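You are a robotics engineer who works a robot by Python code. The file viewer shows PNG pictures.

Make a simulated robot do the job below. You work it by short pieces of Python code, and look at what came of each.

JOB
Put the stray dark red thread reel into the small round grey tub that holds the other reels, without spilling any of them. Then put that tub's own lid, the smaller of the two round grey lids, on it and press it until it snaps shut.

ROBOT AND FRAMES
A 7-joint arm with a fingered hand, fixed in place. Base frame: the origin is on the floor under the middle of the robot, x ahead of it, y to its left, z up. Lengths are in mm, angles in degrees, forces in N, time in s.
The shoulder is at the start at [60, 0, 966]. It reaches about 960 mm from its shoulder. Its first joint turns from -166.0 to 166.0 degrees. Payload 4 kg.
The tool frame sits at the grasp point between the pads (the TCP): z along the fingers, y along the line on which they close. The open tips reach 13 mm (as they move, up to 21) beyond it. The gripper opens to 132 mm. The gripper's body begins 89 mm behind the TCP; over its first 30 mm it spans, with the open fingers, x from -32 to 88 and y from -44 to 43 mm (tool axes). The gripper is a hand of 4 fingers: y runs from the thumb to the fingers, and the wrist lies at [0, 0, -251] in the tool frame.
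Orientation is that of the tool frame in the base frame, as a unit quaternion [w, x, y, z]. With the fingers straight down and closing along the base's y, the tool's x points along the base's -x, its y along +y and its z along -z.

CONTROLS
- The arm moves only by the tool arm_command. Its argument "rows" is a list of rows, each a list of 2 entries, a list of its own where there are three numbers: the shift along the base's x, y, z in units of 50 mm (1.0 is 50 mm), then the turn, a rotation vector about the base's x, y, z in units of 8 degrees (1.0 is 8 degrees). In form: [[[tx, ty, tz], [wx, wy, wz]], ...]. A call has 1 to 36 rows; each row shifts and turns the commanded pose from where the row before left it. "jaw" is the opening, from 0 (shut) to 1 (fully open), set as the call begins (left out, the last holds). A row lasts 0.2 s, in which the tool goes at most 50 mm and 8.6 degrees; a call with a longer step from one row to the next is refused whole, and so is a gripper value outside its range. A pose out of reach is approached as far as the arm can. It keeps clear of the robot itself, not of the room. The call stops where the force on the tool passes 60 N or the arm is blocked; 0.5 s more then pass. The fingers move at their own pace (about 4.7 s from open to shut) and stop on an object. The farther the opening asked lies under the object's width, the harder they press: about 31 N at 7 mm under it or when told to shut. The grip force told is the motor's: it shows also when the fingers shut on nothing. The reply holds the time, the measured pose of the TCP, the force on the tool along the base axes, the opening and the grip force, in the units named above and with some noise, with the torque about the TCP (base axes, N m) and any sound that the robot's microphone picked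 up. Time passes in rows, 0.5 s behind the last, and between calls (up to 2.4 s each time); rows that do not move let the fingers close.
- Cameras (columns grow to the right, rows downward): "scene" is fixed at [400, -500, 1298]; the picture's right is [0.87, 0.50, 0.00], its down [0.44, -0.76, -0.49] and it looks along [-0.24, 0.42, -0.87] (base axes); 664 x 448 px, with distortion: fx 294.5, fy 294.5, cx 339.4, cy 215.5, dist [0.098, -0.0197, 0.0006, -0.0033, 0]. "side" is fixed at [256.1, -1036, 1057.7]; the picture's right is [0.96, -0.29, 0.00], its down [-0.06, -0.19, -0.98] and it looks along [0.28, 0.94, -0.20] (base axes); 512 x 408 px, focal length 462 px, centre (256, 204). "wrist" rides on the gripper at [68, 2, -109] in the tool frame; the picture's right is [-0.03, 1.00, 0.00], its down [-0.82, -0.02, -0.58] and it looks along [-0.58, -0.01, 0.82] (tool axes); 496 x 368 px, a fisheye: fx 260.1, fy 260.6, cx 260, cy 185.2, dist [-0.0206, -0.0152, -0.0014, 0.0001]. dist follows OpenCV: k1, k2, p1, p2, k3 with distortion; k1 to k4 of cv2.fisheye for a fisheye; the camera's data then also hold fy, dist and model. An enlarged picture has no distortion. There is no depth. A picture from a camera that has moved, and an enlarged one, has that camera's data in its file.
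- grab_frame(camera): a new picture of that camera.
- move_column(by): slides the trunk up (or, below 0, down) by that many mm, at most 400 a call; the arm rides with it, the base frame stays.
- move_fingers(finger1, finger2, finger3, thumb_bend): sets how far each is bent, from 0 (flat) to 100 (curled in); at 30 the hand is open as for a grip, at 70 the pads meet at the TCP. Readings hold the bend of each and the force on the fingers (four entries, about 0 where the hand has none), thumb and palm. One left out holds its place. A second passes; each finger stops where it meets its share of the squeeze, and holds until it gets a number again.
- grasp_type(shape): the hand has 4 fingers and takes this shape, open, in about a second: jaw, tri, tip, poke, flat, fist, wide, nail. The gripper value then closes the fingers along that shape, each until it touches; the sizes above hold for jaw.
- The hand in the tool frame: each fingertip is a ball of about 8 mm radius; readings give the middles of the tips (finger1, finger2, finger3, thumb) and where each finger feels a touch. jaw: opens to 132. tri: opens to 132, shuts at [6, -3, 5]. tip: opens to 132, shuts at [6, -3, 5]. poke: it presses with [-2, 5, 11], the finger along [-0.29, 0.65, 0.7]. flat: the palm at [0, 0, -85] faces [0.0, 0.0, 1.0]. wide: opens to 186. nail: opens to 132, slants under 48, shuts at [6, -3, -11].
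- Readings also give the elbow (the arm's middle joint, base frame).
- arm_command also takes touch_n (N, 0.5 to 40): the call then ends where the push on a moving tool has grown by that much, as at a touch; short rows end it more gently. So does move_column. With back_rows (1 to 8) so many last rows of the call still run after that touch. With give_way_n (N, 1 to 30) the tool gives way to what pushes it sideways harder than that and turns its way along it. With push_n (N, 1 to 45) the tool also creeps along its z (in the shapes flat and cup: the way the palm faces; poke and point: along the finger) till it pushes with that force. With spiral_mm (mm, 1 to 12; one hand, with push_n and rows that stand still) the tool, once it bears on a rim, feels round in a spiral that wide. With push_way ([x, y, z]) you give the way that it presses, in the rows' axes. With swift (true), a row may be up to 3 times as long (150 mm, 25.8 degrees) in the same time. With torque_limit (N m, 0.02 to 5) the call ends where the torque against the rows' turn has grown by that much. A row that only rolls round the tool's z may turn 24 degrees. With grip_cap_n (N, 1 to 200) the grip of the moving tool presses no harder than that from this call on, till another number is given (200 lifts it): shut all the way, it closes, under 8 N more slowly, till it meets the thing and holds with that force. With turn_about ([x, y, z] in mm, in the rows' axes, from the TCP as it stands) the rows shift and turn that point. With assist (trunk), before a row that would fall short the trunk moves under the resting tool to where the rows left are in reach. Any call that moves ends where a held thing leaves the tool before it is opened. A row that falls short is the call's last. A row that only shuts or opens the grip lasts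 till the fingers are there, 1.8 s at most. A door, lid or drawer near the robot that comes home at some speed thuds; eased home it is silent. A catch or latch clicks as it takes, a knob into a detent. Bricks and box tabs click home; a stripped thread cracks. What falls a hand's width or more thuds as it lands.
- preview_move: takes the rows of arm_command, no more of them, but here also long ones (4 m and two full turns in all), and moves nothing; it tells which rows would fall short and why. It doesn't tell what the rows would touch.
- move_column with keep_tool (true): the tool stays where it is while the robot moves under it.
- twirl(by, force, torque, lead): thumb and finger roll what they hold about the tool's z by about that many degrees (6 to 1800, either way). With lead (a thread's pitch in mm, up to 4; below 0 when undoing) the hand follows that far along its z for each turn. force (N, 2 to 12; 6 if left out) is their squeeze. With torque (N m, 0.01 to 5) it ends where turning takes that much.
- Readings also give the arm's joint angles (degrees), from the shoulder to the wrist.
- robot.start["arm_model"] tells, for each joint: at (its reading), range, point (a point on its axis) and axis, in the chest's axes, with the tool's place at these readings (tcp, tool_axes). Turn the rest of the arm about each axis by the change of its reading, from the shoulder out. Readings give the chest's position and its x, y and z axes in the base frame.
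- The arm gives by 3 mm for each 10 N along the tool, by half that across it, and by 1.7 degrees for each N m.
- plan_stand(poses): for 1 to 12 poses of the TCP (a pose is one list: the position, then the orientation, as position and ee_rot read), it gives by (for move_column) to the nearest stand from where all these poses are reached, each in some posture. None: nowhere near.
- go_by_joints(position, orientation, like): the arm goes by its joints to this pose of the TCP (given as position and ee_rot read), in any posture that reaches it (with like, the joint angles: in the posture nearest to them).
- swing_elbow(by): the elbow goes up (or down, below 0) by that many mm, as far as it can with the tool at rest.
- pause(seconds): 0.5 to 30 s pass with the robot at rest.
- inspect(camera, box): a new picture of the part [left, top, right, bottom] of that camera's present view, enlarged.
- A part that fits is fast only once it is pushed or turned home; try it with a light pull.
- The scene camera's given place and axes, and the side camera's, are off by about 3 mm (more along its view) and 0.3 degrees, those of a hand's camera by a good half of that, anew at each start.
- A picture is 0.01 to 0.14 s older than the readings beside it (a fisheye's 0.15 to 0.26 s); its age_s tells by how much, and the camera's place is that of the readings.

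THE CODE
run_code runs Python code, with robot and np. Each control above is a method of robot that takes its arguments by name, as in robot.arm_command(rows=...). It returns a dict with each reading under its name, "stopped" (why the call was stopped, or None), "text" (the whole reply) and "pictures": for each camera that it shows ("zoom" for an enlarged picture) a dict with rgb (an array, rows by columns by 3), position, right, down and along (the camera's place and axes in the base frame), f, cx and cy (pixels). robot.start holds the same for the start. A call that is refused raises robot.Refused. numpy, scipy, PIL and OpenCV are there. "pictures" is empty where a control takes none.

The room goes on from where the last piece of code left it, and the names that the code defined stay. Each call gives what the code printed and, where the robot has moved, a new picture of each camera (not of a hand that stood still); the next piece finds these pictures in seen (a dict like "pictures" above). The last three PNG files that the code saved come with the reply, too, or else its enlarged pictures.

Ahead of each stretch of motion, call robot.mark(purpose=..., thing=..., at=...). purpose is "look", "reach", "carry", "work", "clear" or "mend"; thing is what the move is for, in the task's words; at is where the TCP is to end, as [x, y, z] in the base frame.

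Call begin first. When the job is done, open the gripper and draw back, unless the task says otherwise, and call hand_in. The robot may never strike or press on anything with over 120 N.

Request:
begin()

```text
The code runs in /workdir/runs/start0.
clock: 0.0
position: [273.1, -406.3, 1054.5]
ee_rot: [-0.001, 0.001, 1.0, 0.0]
ft_force: [0.0, 0.1, 0.3]
torque: [0.01, 0.01, 0.01]
finger_gap: 131.9
gripper_force: 0.0
shape: jaw
bend: [30.0, 30.0, 30.0, 30.0]
finger forces: [0.0, 0.1, 0.0, 0.0, 0.0, 0.1]
fingertips: [[18.0, 74.0, 5.3], [-18.1, 74.4, 4.4], [-18.2, -74.0, 5.3], [17.7, -73.8, 3.9]]
joint angles: [75.4, 14.4, 16.8, 84.2, -4.2, 82.0, -148.6]
elbow: [102.3, -119.5, 1312.3]
trunk travel left (down, up): [-411.0, 179.0]
chest position: [0.8, 0.1, 965.7]
chest axes: [[1.0, -0.0001, -0.0001], [0.0001, 1.0, 0.0], [0.0001, 0.0, 1.0]]
at 0 s; pictures: scene, wrist, side
```

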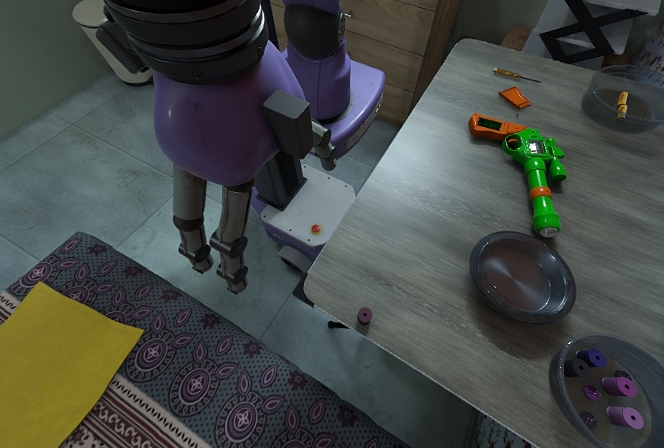

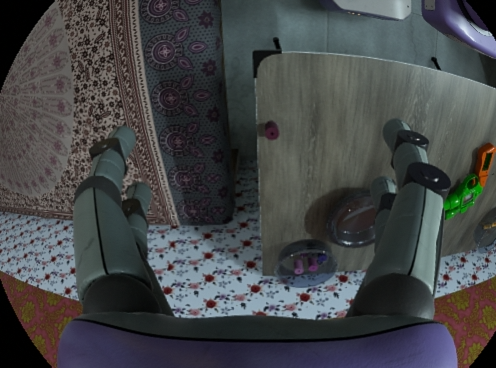

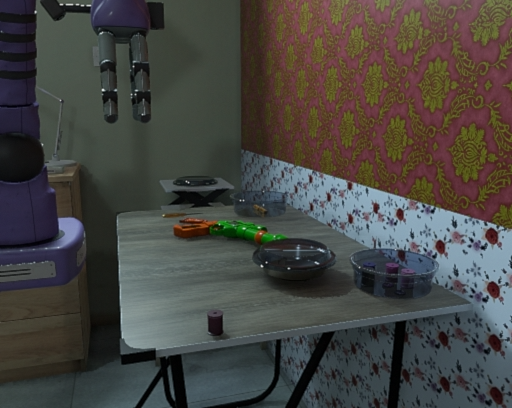

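```python
print(robot.start.keys())
print(robot.start['arm_model'])
from PIL import Image
def save(p,name):
    Image.fromarray(np.asarray(p['rgb']).astype('uint8')).save(name)
for k,p in robot.start['pictures'].items():
    print(k,{a:b for a,b in p.items() if a!='rgb'})
a=robot.inspect(camera='side',box=[235,210,455,320]); z1=a['pictures']['zoom'];save(z1,'a.png')
a=robot.inspect(camera='side',box=[145,160,305,260]); z2=a['pictures']['zoom'];save(z2,'b.png')
a=robot.inspect(camera='scene',box=[450,210,664,448]); z3=a['pictures']['zoom'];save(z3,'c.png')
print({a:b for a,b in z1.items() if a!='rgb'},z1['rgb'].shape)
```

```text
dict_keys(['stopped', 'text', 'clock', 'position', 'ee_rot', 'ft_force', 'torque', 'finger_gap', 'gripper_force', 'shape', 'bend', 'finger forces', 'fingertips', 'joint angles', 'elbow', 'trunk travel left (down, up)', 'chest position', 'chest axes', 'pictures', 'arm_model'])
{'at': [75.44, 14.41, 16.76, 84.15, -4.16, 82.05, -148.6], 'range': [[-164.0, 164.0], [-84.0, 118.0], [-147.0, 147.0], [2.0, 147.0], [-164.0, 164.0], [-115.0, 115.0], [-172.0, 172.0]], 'point': [[59.9, 0.0, -165.4], [59.9, 0.0, 0.2], [66.8, -26.7, 107.6], [102.2, -119.9, 349.3], [157.1, -215.2, 371.7], [273.0, -405.1, 340.6], [273.0, -405.1, 270.6]], 'axis': [[0.0001, 0.0, -1.0], [0.9679, 0.2514, 0.0001], [0.0624, -0.2408, 0.9686], [0.8566, 0.511, 0.0718], [0.5159, -0.8454, -0.1383], [0.8536, 0.5209, 0.0], [0.0, 0.0, -1.0]], 'slides': [False, False, False, False, False, False, False], 'tcp': [273.0, -405.1, 89.3], 'tool_axes': [[-1.0, 0.0002, 0.0], [0.0002, 1.0, 0.0], [0.0, 0.0, -1.0]]}
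scene {'position': array([ 400., -500., 1298.]), 'right': array([0.8653, 0.5012, 0.    ]), 'down': array([ 0.4376, -0.7556, -0.4874]), 'along': array([-0.2443,  0.4218, -0.8732]), 'f': 294.5, 'cx': 339.4, 'cy': 215.5, 'fy': 294.5, 'dist': array([ 0.098 , -0.0197,  0.0006, -0.0033,  0.    ]), 'model': 'radial', 'age_s': 0.103}
wrist {'position': array([ 206. , -404.3, 1164.5]), 'right': array([ 0.0263,  0.9997, -0.0014]), 'down': array([ 0.8172, -0.0207,  0.5759]), 'along': array([ 0.5757, -0.0163, -0.8174]), 'f': 260.1, 'cx': 260.0, 'cy': 185.2, 'fy': 260.6, 'dist': array([-0.0206, -0.0152, -0.0014,  0.0001]), 'model': 'fisheye', 'age_s': 0.186}
side {'position': array([  256.1, -1036. ,  1057.7]), 'right': array([ 0.9568, -0.2907,  0.    ]), 'down': array([-0.0579, -0.1906, -0.98  ]), 'along': array([ 0.2848,  0.9377, -0.1991]), 'f': 462.2, 'cx': 256.0, 'cy': 204.0, 'age_s': 0.068}
{'position': array([  256.1, -1036. ,  1057.7]), 'right': array([ 0.9568, -0.2907,  0.    ]), 'down': array([-0.0579, -0.1906, -0.98  ]), 'along': array([ 0.2848,  0.9377, -0.1991]), 'f': 1075.7, 'cx': 48.9, 'cy': 62.0, 'age_s': 0.068} (408, 512, 3)
at 0 s; pictures: a.png, b.png, c.png
```

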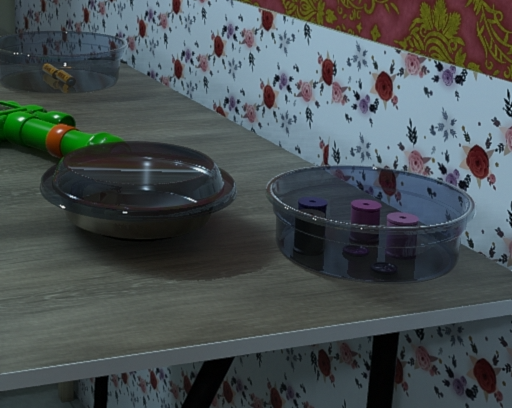

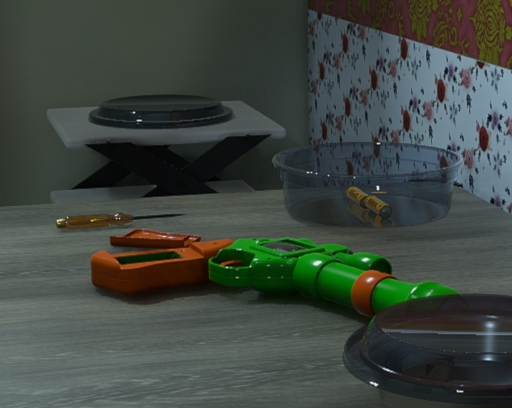

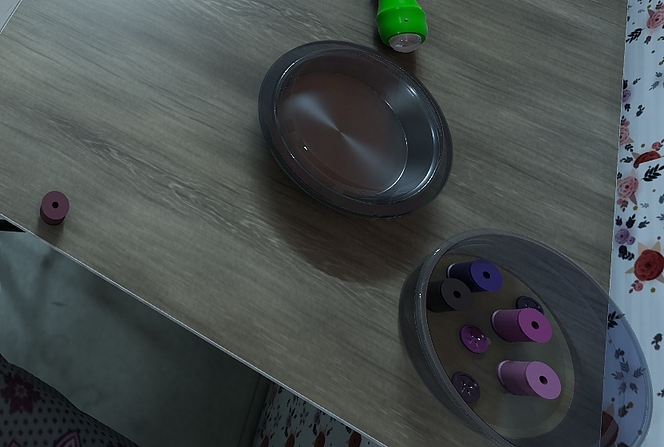

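```python
import cv2
def ray(p,u,v):
    f=p['f'];fy=p.get('fy',f)
    K=np.array([[f,0,p['cx']],[0,fy,p['cy']],[0,0,1.]])
    pt=np.array([[[u,v]]],float)
    m=p.get('model')
    if m=='fisheye': x,y=cv2.fisheye.undistortPoints(pt,K,np.array(p['dist'],float))[0,0]
    elif m=='radial': x,y=cv2.undistortPoints(pt,K,np.array(p['dist'],float))[0,0]
    else: x,y=(u-p['cx'])/f,(v-p['cy'])/fy
    d=x*np.array(p['right'])+y*np.array(p['down'])+np.array(p['along'])
    return np.array(p['position'],float),d/np.linalg.norm(d)
def proj(p,P):
    P=np.atleast_2d(np.array(P,float))-p['position']
    c=np.stack([P@p['right'],P@p['down'],P@p['along']],1)
    f=p['f'];fy=p.get('fy',f)
    K=np.array([[f,0,p['cx']],[0,fy,p['cy']],[0,0,1.]])
    m=p.get('model')
    if m=='fisheye': return cv2.fisheye.projectPoints(c[:,None,:].copy(),np.zeros(3),np.zeros(3),K,np.array(p['dist'],float))[0][:,0]
    d=np.array(p['dist'],float) if m=='radial' else np.zeros(5)
    return cv2.projectPoints(c,np.zeros(3),np.zeros(3),K,d)[0][:,0]
def onz(p,u,v,z):
    o,d=ray(p,u,v);return o+d*(z-o[2])/d[2]
def tri(*rs):
    A=np.zeros((3,3));b=np.zeros(3)
    for o,d in rs:
        M=np.eye(3)-np.outer(d,d);A+=M;b+=M@o
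    P=np.linalg.solve(A,b)
    return P,[round(float(np.linalg.norm(np.cross(P-o,d))),1) for o,d in rs]
def zoom(cam,box,name=None,s=1):
    z=robot.inspect(camera=cam,box=box)['pictures']['zoom']
    if name:
        im=Image.fromarray(np.asarray(z['rgb']).astype('uint8'))
        im.resize((im.width*s,im.height*s),Image.BICUBIC).save(name)
    return z
sl=zoom('side',[245,220,345,300],'a.png',2)
st=zoom('side',[345,232,445,312],'b.png',2)
sf=zoom('side',[155,150,240,218],'c.png',2)
```

```text
at 0 s; pictures: a.png, b.png, c.png
```

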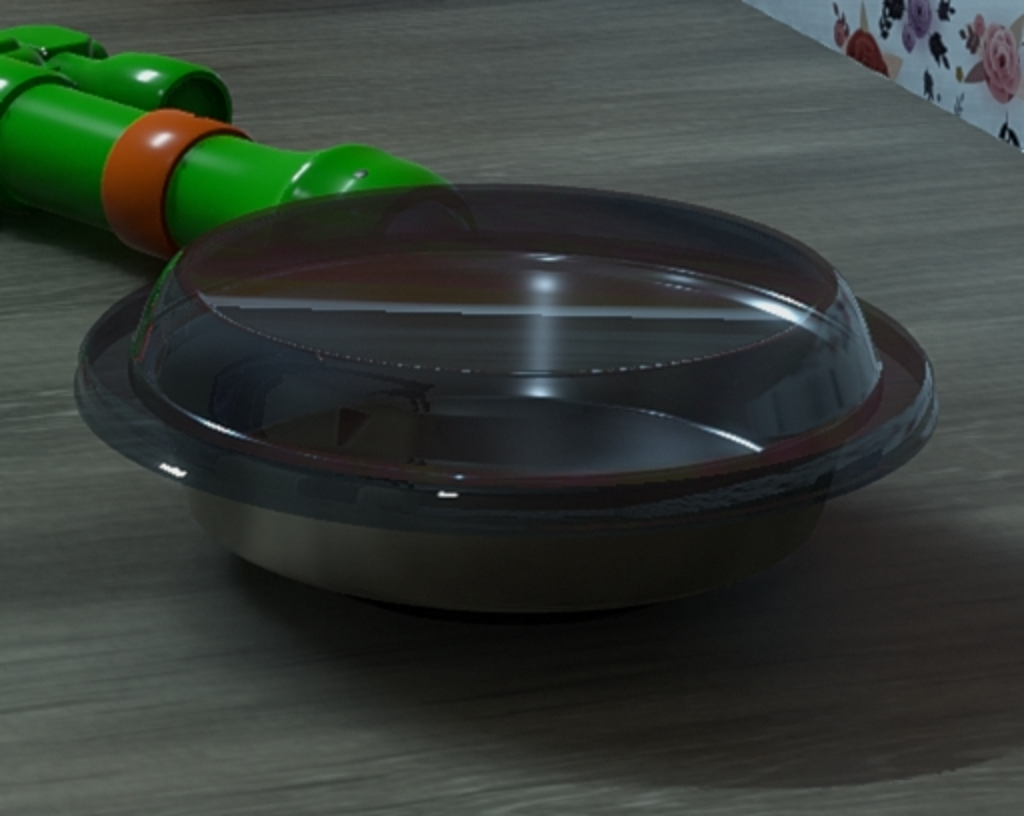

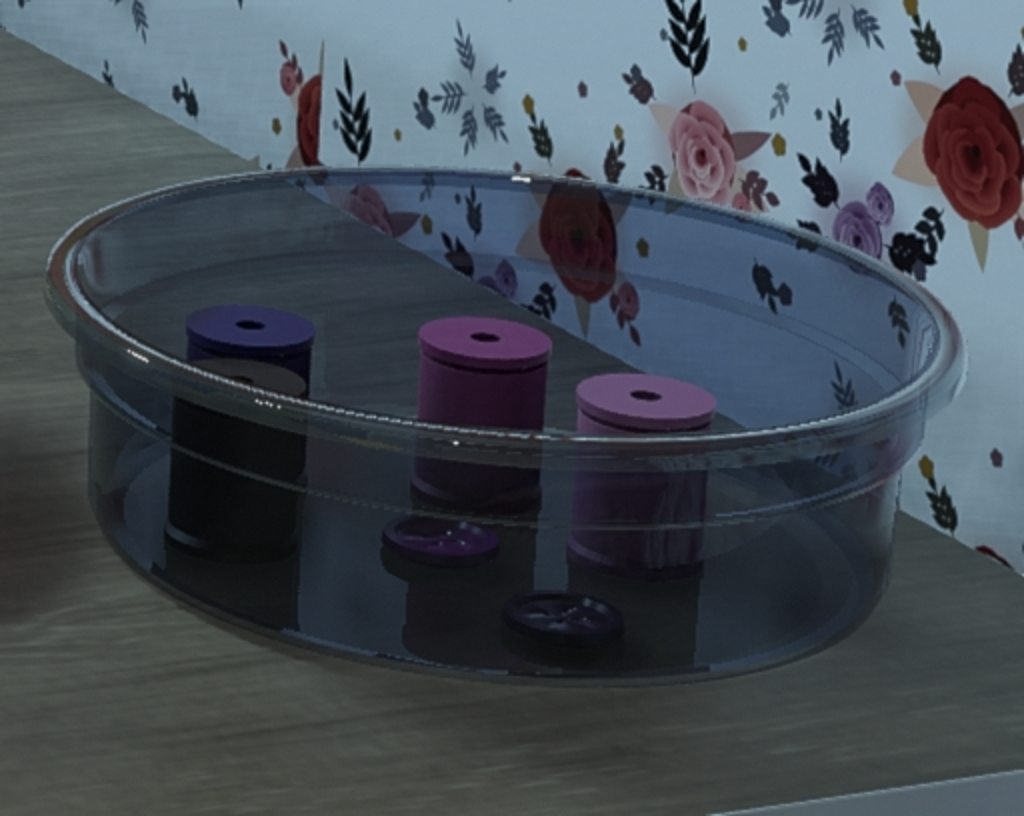

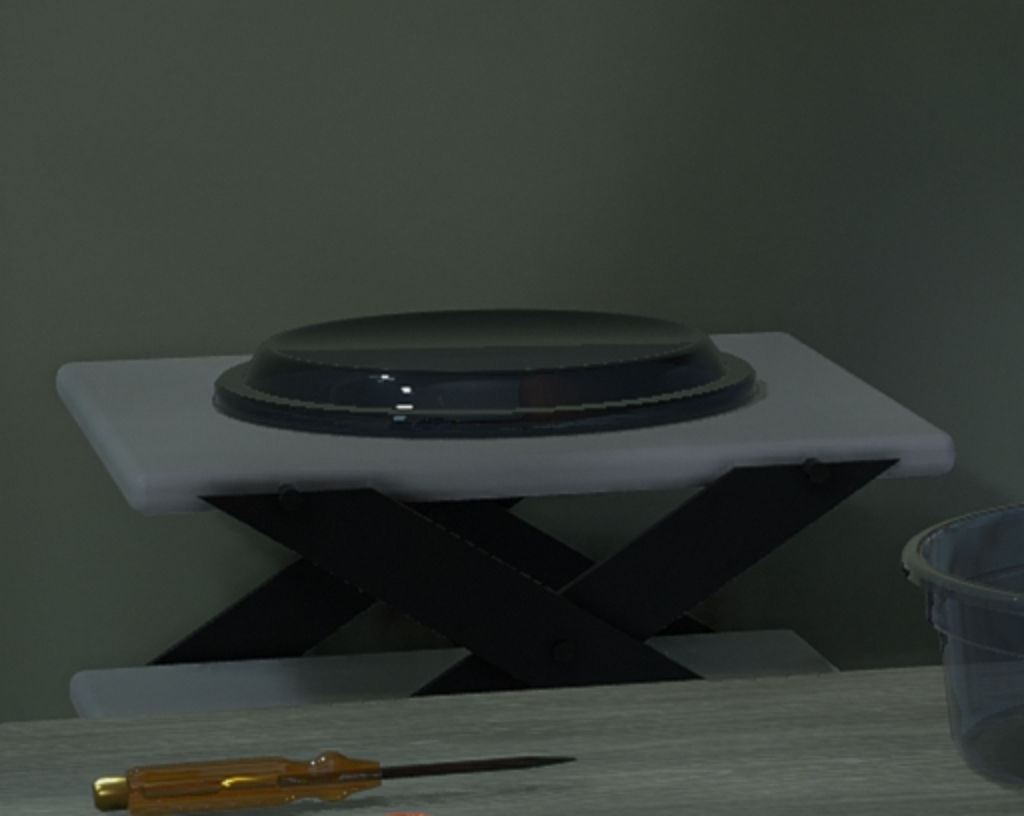

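```python
cl=zoom('scene',[450,222,600,332],'a.png',2)
ct=zoom('scene',[520,325,664,448],'b.png',2)
cf=zoom('scene',[490,0,664,140],'c.png',2)
```

```text
at 0 s; pictures: a.png, b.png, c.png
```

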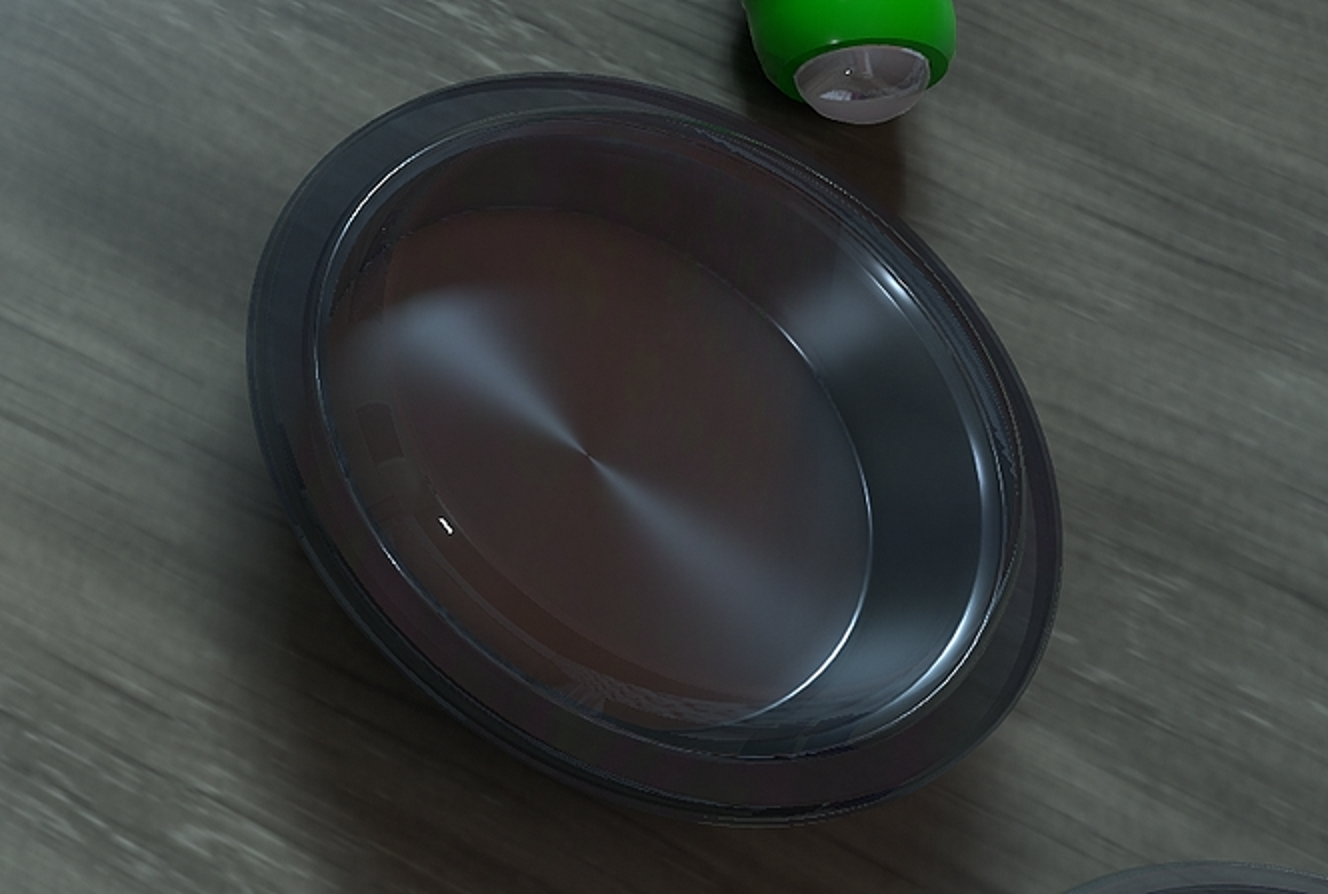

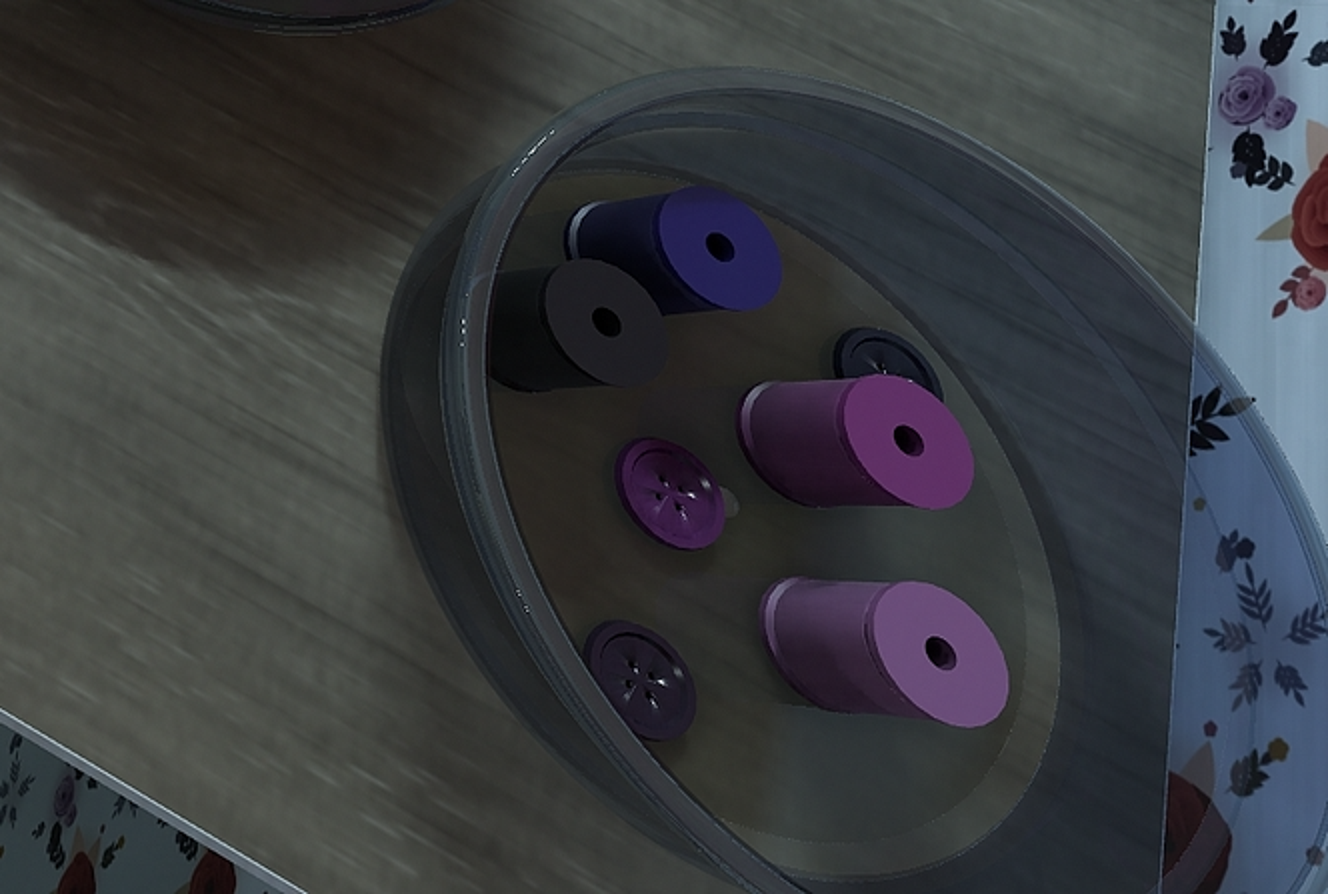

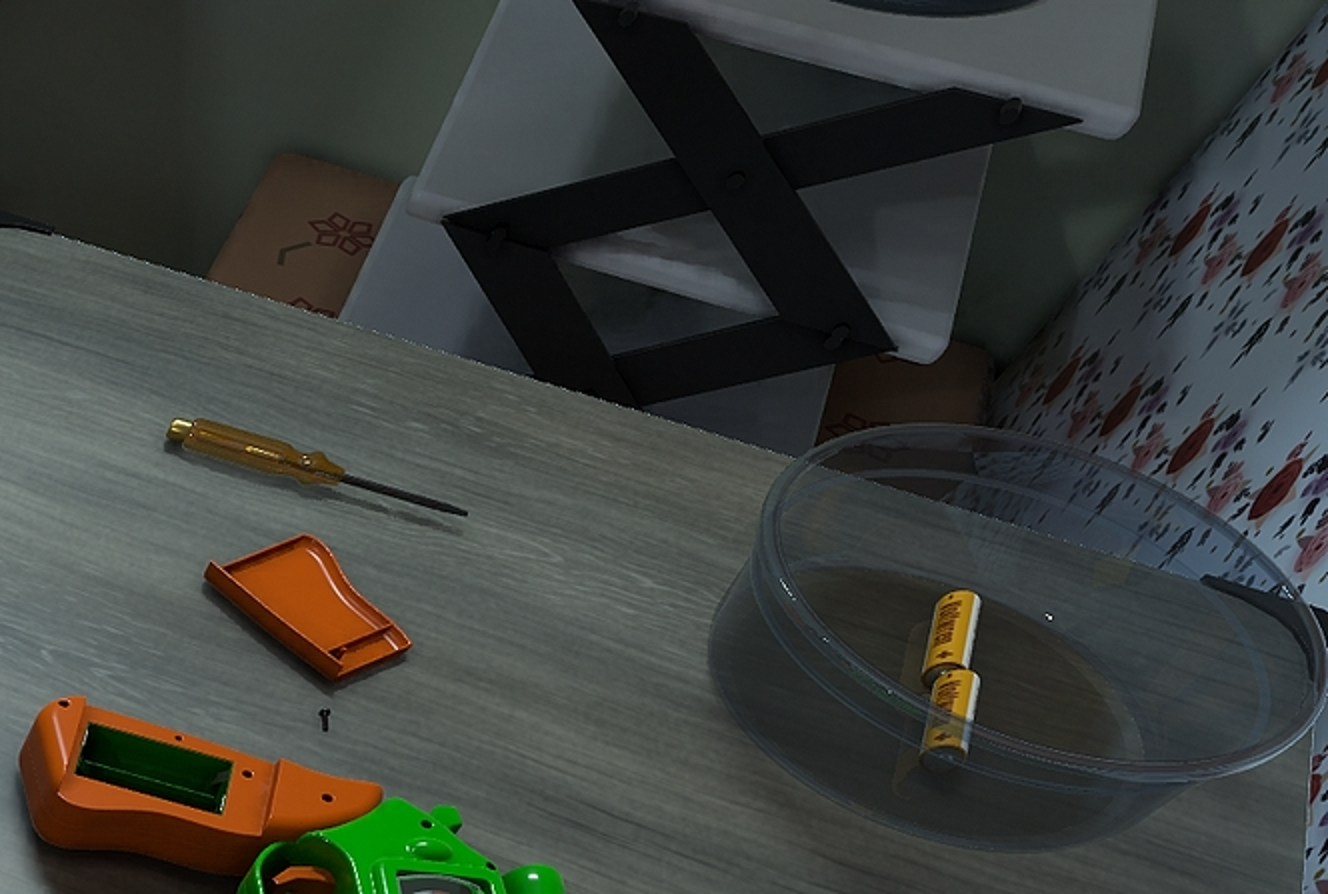

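```python
sr=zoom('side',[180,295,250,351],'a.png',2)
cr=zoom('scene',[320,286,409,346],'b.png',2)
wr=zoom('wrist',[235,103,308,157],'c.png',2)
def R2(p,u,v): return ray(p,(u-.5)/2,(v-.5)/2)
for n,a,b in [('blue',(250,325),(720,247)),('mag',(485,337),(908,440)),('pink',(646,396),(940,652)),('black',(240,379),(606,321)),('btn1',(440,538),(670,492)),('btn2',(563,613),(641,680))]:
    print(n,tri(R2(st,*a),R2(ct,*b)))
for n,a,b in [('boltR',(816,470),(1010,110)),('boltL',(288,495),(629,13)),('mid',(563,651),(735,181))]:
    print(n,tri(R2(sf,*a),R2(cf,*b)))
```

```text
blue (array([ 730.90971181, -255.2552343 ,  755.44081104]), [0.1, 0.1])
mag (array([ 770.94664164, -275.1679608 ,  755.52793294]), [0.1, 0.1])
pink (array([ 781.10261501, -313.09170868,  755.38162809]), [0.2, 0.2])
black (array([ 711.95833359, -283.38765418,  755.6839298 ]), [0.1, 0.1])
btn1 (array([ 746.78687941, -300.31026862,  726.18402224]), [0.1, 0.1])
btn2 (array([ 746.61781136, -340.68238676,  726.91849637]), [0.2, 0.2])
boltR (array([692.8906473 , 906.57562483, 720.53108978]), [2.0, 2.0])
boltL (array([502.01972295, 901.42762065, 722.02357445]), [1.4, 1.4])
mid (array([597.3216286 , 897.43161611, 661.01456692]), [1.8, 1.8])
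at 0 s; pictures: a.png, b.png, c.png
```

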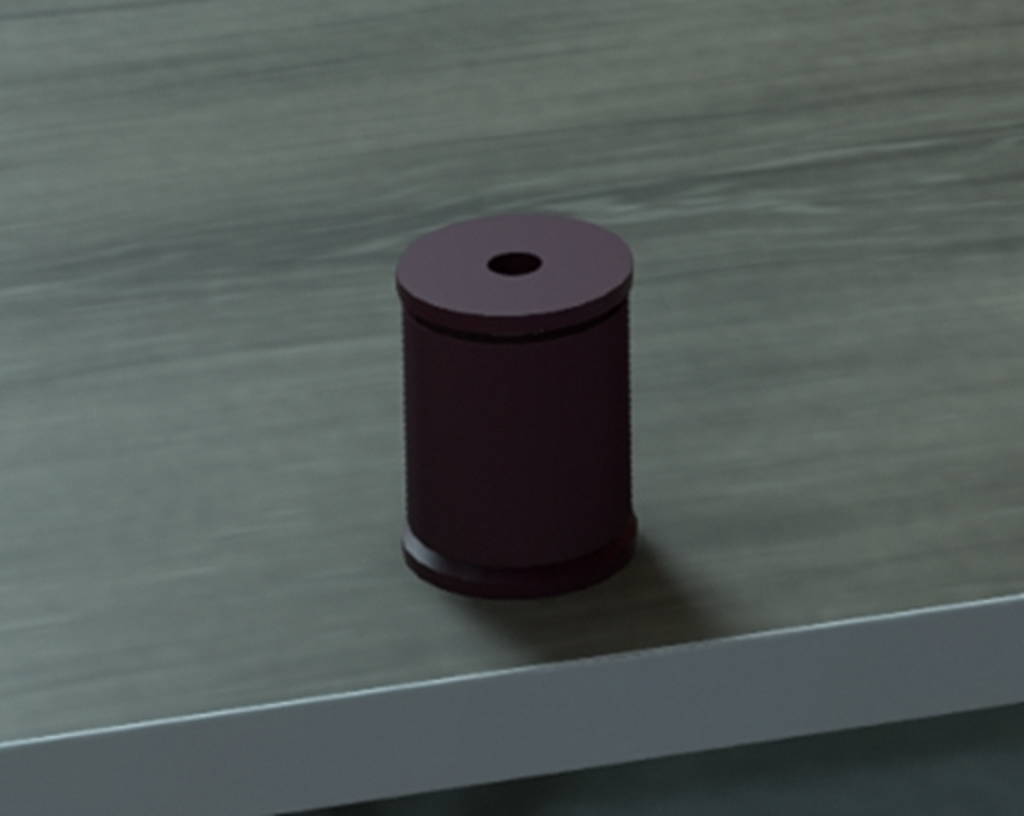

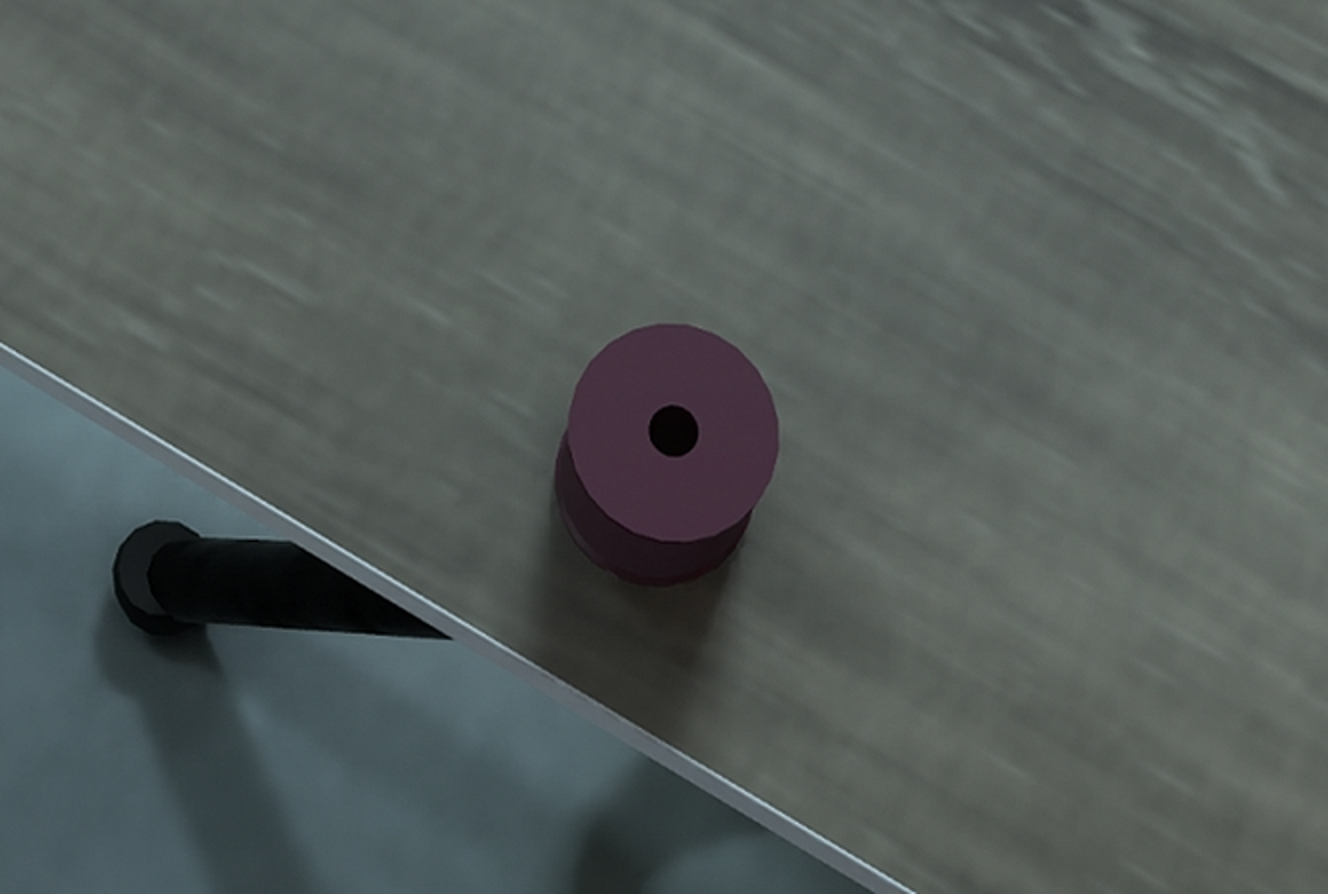

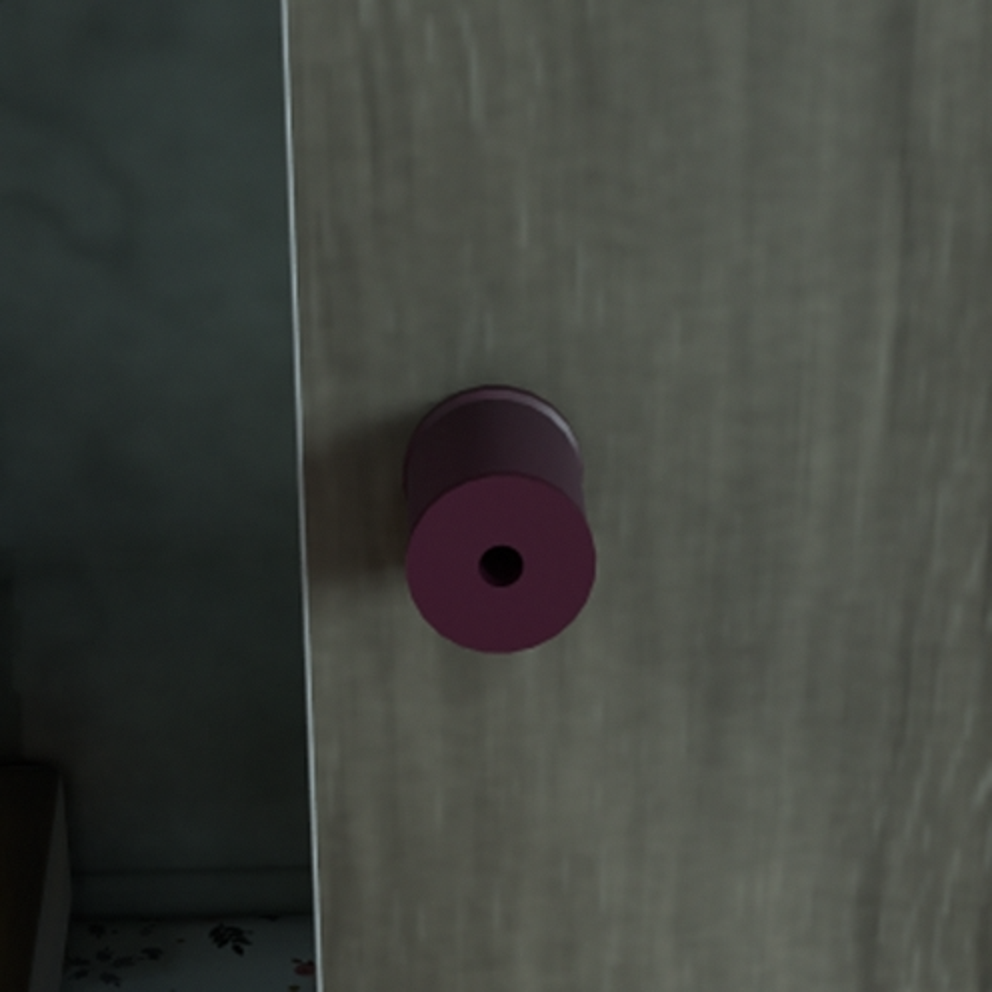

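```python
print(tri(R2(sr,515,264),R2(cr,673,431)))
print(tri(R2(sr,515,264),R2(cr,673,431),R2(wr,501,566)))
print(tri(R2(sr,515,264),R2(wr,501,566)))
P=tri(R2(sr,515,264),R2(cr,673,431))[0]
def O2(p,u,v,z): return onz(p,(u-.5)/2,(v-.5)/2,z)
print(np.linalg.norm(O2(cr,568,431,P[2])-O2(cr,779,431,P[2])))
for z in range(718,730,2): print(z,proj(sr,[P[0],P[1],z])*2+.5)
wt=zoom('wrist',[268,228,344,300],'a.png',2)
wl=zoom('wrist',[318,178,398,254],'b.png',2)
print(wt['position'],wr['position'])
# far lid diameter
for z in (735,740,745): print(O2(sf,213,398,z),O2(sf,756,382,z),np.linalg.norm(O2(sf,213,398,z)-O2(sf,756,382,z)))
```

```text
(array([ 387.65516227, -387.5764031 ,  753.86108587]), [0.2, 0.2])
(array([ 387.75589057, -388.07165597,  754.31903947]), [0.2, 0.5, 0.5])
(array([ 387.88611219, -388.40280102,  754.29912889]), [0.2, 0.2])
25.02045423746493
718 [[518.47006909 579.35476473]]
720 [[518.13963896 561.89836673]]
722 [[517.8088394  544.42245214]]
724 [[517.47766979 526.92698823]]
726 [[517.14612951 509.41194217]]
728 [[516.81421795 491.87728107]]
[ 206.  -404.3 1164.5] [ 206.  -404.3 1164.5]
[ 495.03807208 1045.599866    735.        ] [ 698.6890223  1025.06343987  735.        ] 204.6837910695589
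[ 491.33590176 1013.34700163  740.        ] [691.83142977 993.12877238 740.        ] 201.5123657353545
[487.63373145 981.09413727 745.        ] [684.97383723 961.19410489 745.        ] 198.34094040115002
at 0 s; pictures: a.png, b.png
```

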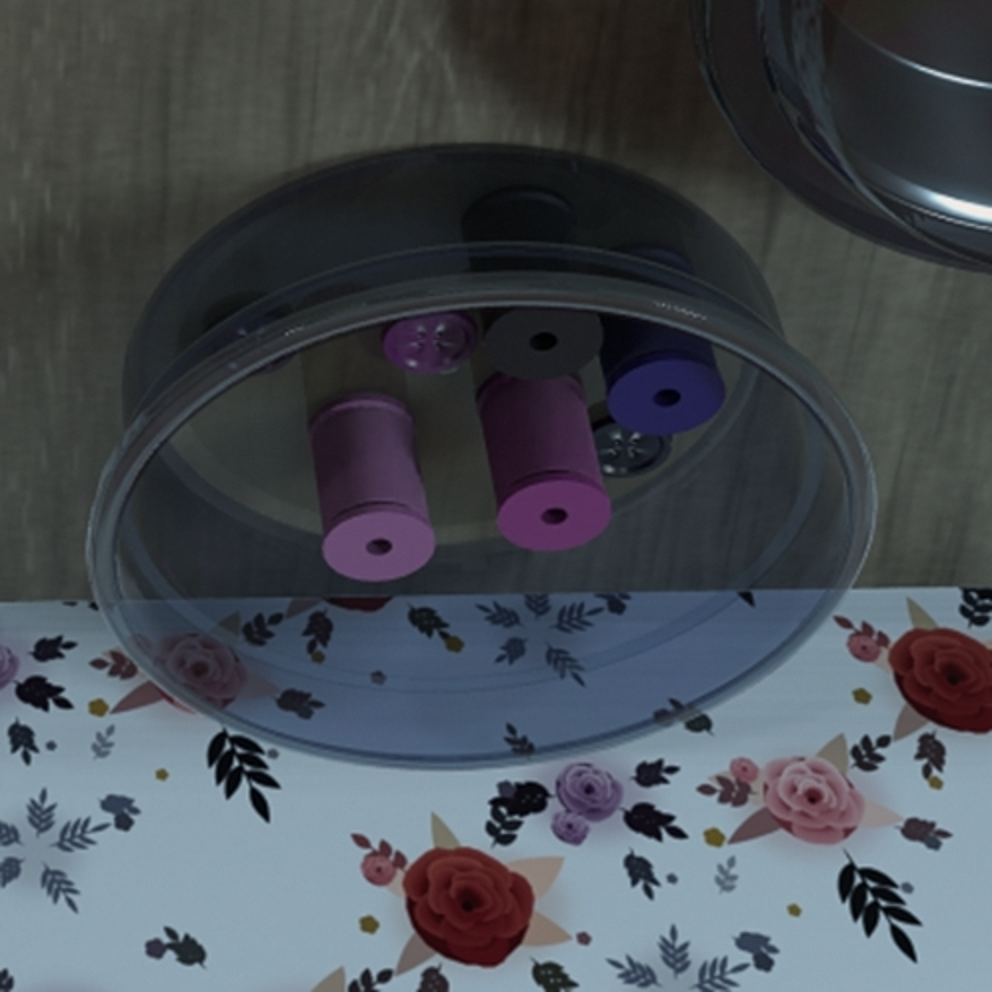

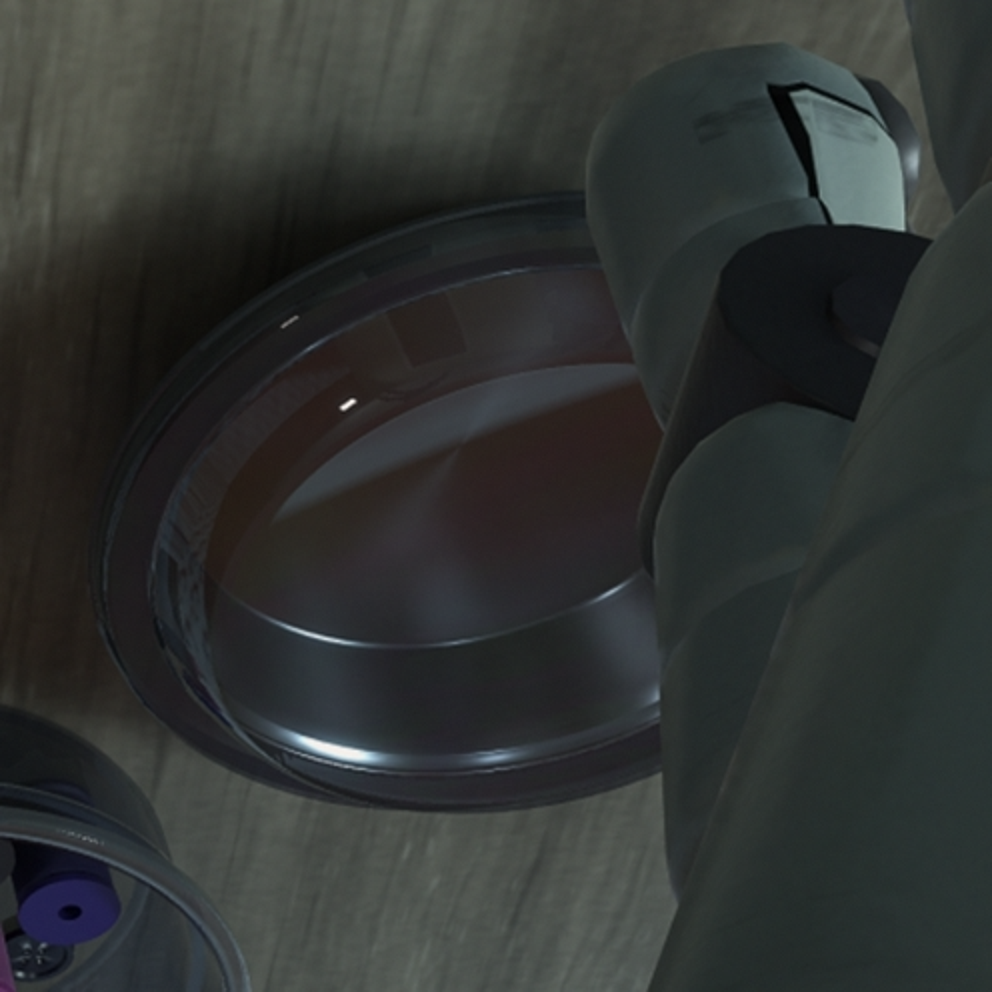

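```python
from scipy.optimize import least_squares
def circ(c,r,n=720):
    t=np.linspace(0,2*np.pi,n)
    return np.stack([c[0]+r*np.cos(t),c[1]+r*np.sin(t),np.full(n,c[2])],1)
def fitc(obs,x0,fixz=None):
    def res(x):
        z=x[2] if fixz is None else fixz
        out=[]
        for p,pts in obs:
            C=(proj(p,circ([x[0],x[1],z],x[3],1440))*2+.5)
            for q in pts:
                i=np.argmin(((C[:-1]-q)**2).sum(1)); t=C[i+1]-C[i];t/=np.linalg.norm(t)
                d=np.array(q)-C[i]; out.append(t[0]*d[1]-t[1]*d[0])
        return np.array(out)
    s=least_squares(res,x0,diff_step=1e-4)
    return s.x.round(1),res(s.x).round(1)
tub_obs=[(ct,[(735,67),(600,100),(900,102),(1100,228),(1200,330),(1300,480),(441,370),(470,222),(478,560),(600,750)]),
 (st,[(47,278),(965,360),(400,167),(200,181),(700,202),(860,254)]),
 (wt,[(87,550),(876,495),(440,769),(200,712),(700,708),(500,273),(830,603)])]
print('tub rim',fitc(tub_obs,[750,-295,770,85]))
lid_obs=[(cl,[(247,350),(560,72),(1062,540),(400,107),(300,185),(800,156),(950,284),(1030,414),(1000,722),(900,795)]),
(sl,[(76,375),(934,390),(120,299),(890,316)]),
(wl,[(460,811),(200,752),(620,790),(110,660)])]
print('lid flange',fitc(lid_obs,[620,-170,760,88]))
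top_obs=[(sl,[(177,270),(837,282),(500,184),(500,373),(320,355),(700,357),(220,316),(800,323),(700,207),(300,201)]),
 (wl,[(560,363),(400,410),(290,492)])]
print('lid top',fitc(top_obs,[620,-170,775,68]))
def overlay(p,cs,name,g=1.0):
    im=np.asarray(p['rgb']).astype(float)/255
    im=(255*np.clip(im,0,1)**g).astype('uint8')
    im=cv2.resize(im,None,fx=2,fy=2,interpolation=cv2.INTER_CUBIC)
    cols=[(255,0,0),(0,255,0),(255,255,0),(0,255,255),(255,0,255),(255,128,0),(255,255,255)]
    for i,(c,r) in enumerate(cs):
        for q in proj(p,circ(c,r,120))*2+.5:
            if np.all(np.abs(q)<5000): cv2.circle(im,(int(round(q[0])),int(round(q[1]))),1,cols[i%7],-1)
    Image.fromarray(im).save(name)
overlay(sl,[],'a.png',.55);overlay(cl,[],'b.png',.55);overlay(st,[],'c.png',.6)
```

```text
tub rim (array([ 757.7, -296.8,  770.7,   84.2]), array([  1.3,  -9.4,   6.3,   8.3,  10.3,  13.4,   3.4,  -0.8,   8.4,
        -1.9,  -6. ,  -5.4,   5.1,   4.2,   5.1,   2.9,  -0.6,  -7.2,
        -5.4,  -5.8, -10.9,  11.8, -16. ]))
lid flange (array([ 597.1, -181.9,  764. ,   87.1]), array([ 5.4,  2.3,  4.6, -2.9,  0.8, -4.3, -2. ,  0.5, -1.5, -3. , -2.3,
        1.3, -1.8,  2.9, -2.8, -5.9,  7.6,  1.9]))
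lid top (array([ 597.8, -182.2,  781.9,   66. ]), array([ 0.3,  2.9, -0.8,  0.4,  3.1, -1.9, -1.8, -3.5, -0.8, -1.5, -0.2,
        2.2, -1.4]))
at 0 s; pictures: a.png, b.png, c.png
```

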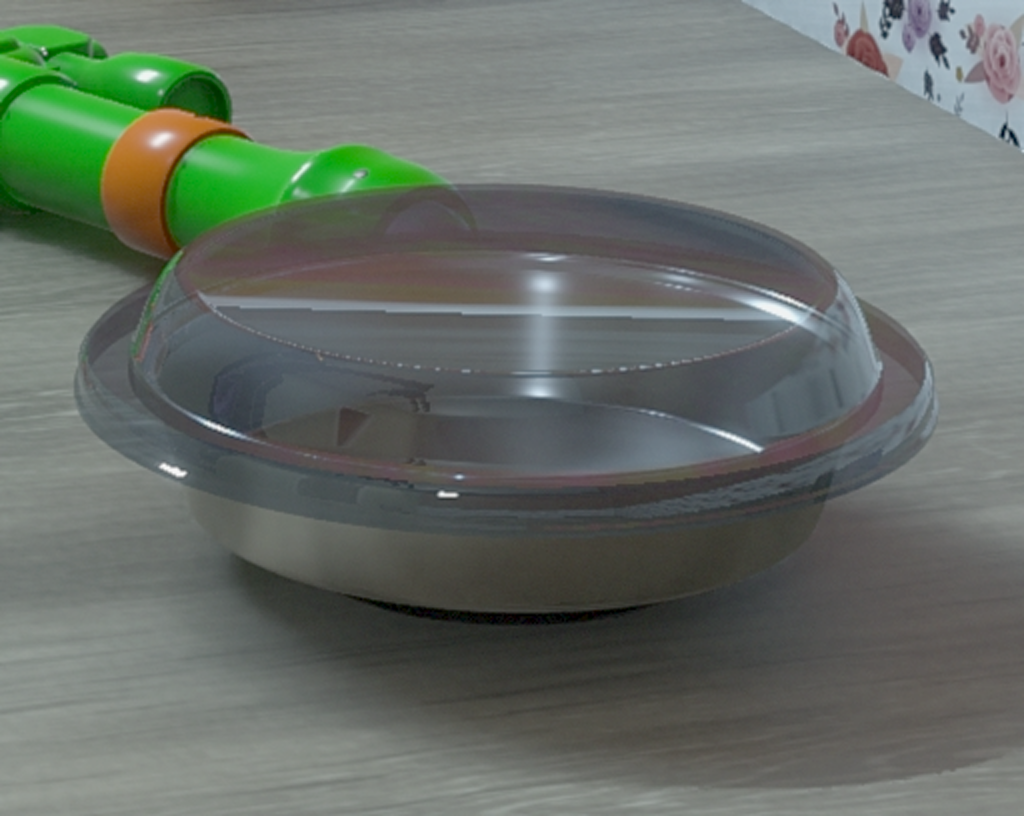

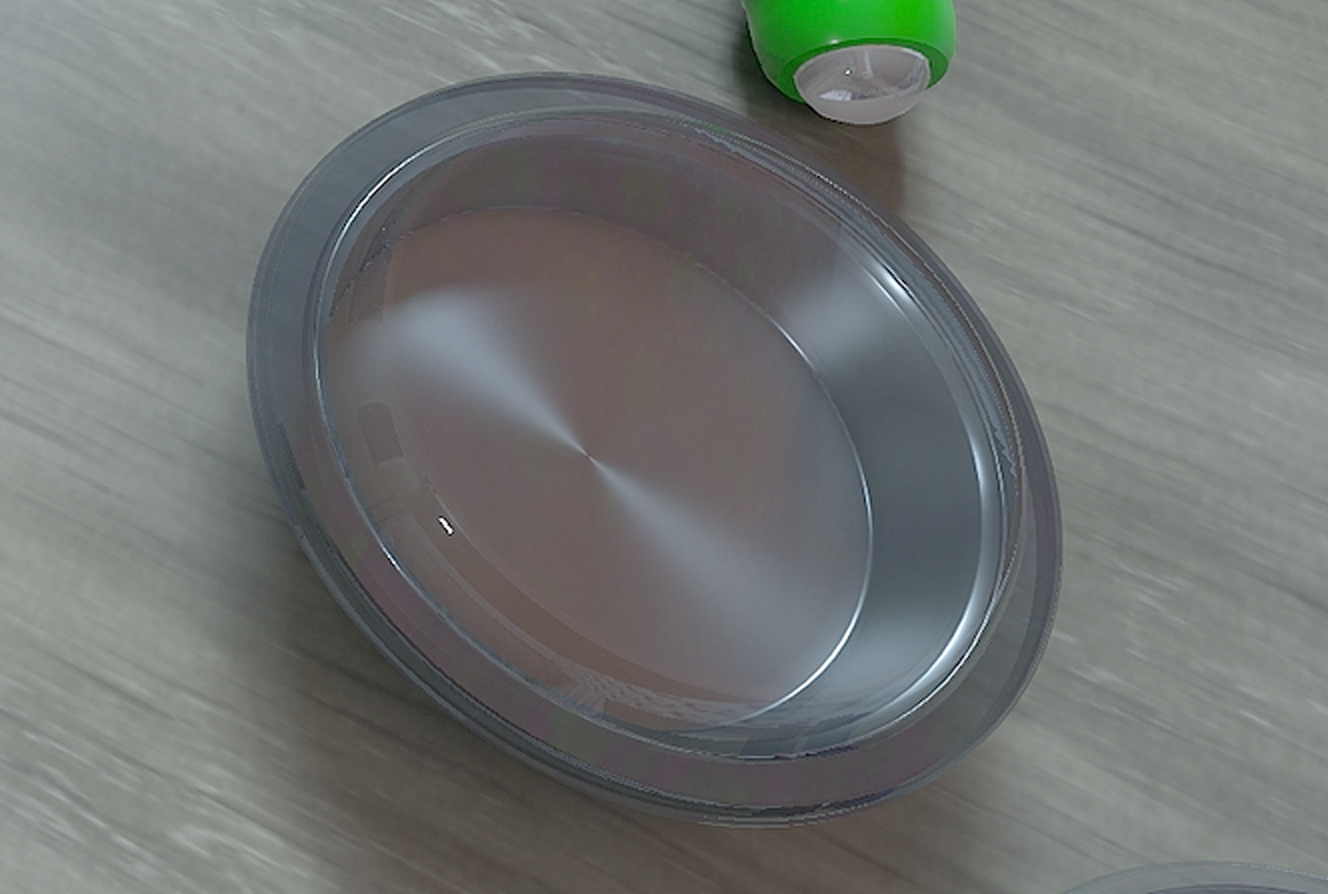

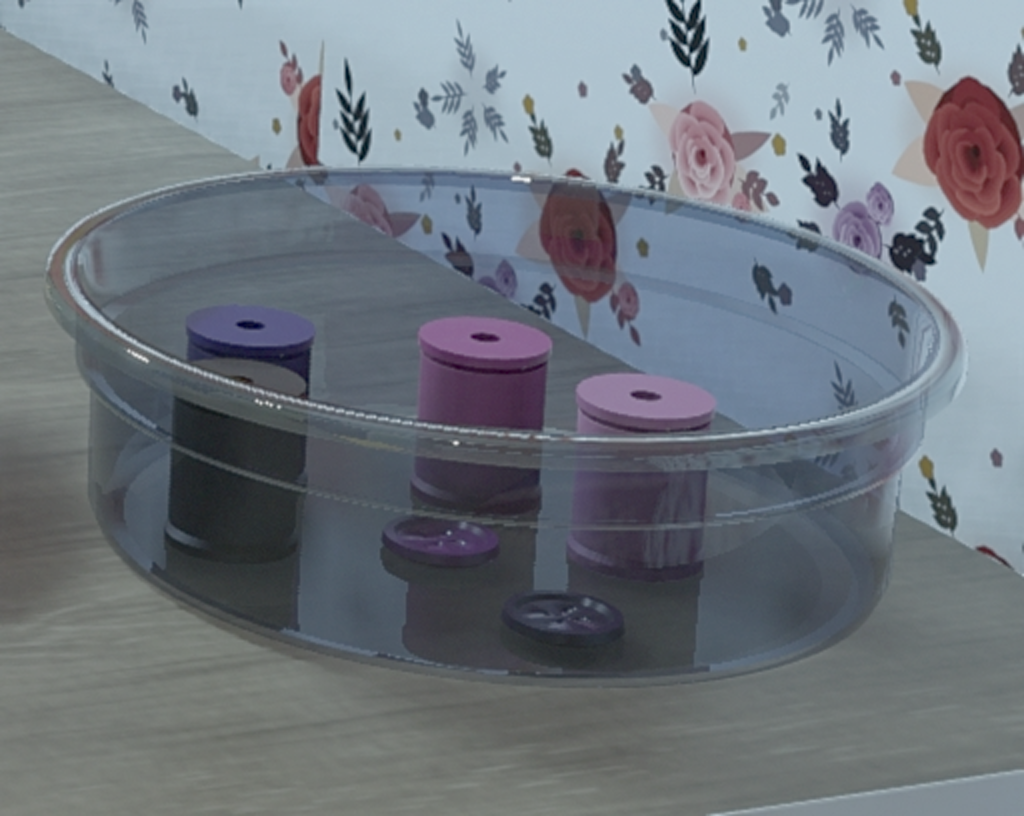

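```python
h1=zoom('side',[70,20,190,130]);overlay(h1,[],'a.png',.6)
h2=zoom('scene',[130,100,380,310]);overlay(h2,[],'b.png',.6)
h3=zoom('wrist',[310,100,496,330]);overlay(h3,[],'c.png',.6)
from scipy.spatial.transform import Rotation as Rot
R0=np.array([[-1,0,0],[0,1,0],[0,0,-1.]])
def ori(yaw,tilt,roll=0):
    return Rot.from_euler('z',yaw,degrees=True)*Rot.from_euler('y',-tilt,degrees=True)*Rot.from_euler('x',roll,degrees=True)*Rot.from_matrix(R0)
def q(R):
    x,y,z,w=R.as_quat();return [float(w),float(x),float(y),float(z)]
def Rq(a): return Rot.from_quat([a[1],a[2],a[3],a[0]])
print(ori(-23,15).as_matrix().round(2))
for t in (0,10,12,14,16,18,20,25):
    print(t,robot.plan_stand(poses=[[762,-299,755]+q(ori(-23,t))])['text'])
print('table far edge',O2(ct,1213,50,722),O2(ct,1162,880,722),O2(wt,20,601,722),O2(wt,980,587,722))
print('btn3',O2(wt,625,445,726),O2(ct,886,375,726))
print('tub bottom mark',O2(ct,722,500,723))
print('dish centre',tri(R2(cl,588,456),R2(wl,462,444)))
```

```text
[[-0.89  0.39  0.24]
 [ 0.38  0.92 -0.1 ]
 [-0.26  0.   -0.97]]
0 by: None
10 by: None
12 by: None
14 by: None
16 by: None
18 by: None
20 by: None
25 by: 0.0
table far edge [ 848.17098404 -133.72801922  722.        ] [ 849.0645385  -322.21286357  722.        ] [ 844.26913191 -394.09890655  722.        ] [ 844.32706723 -161.40951707  722.        ]
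btn3 [ 782.7507376  -254.81805641  726.        ] [ 785.4844251  -251.40814715  726.        ]
tub bottom mark [ 759.09068037 -295.10307894  723.        ]
dish centre (array([ 598.44290504, -180.63813752,  732.67940561]), [1.3, 1.3])
at 0 s; pictures: scene, wrist, side, a.png, b.png, c.png
```

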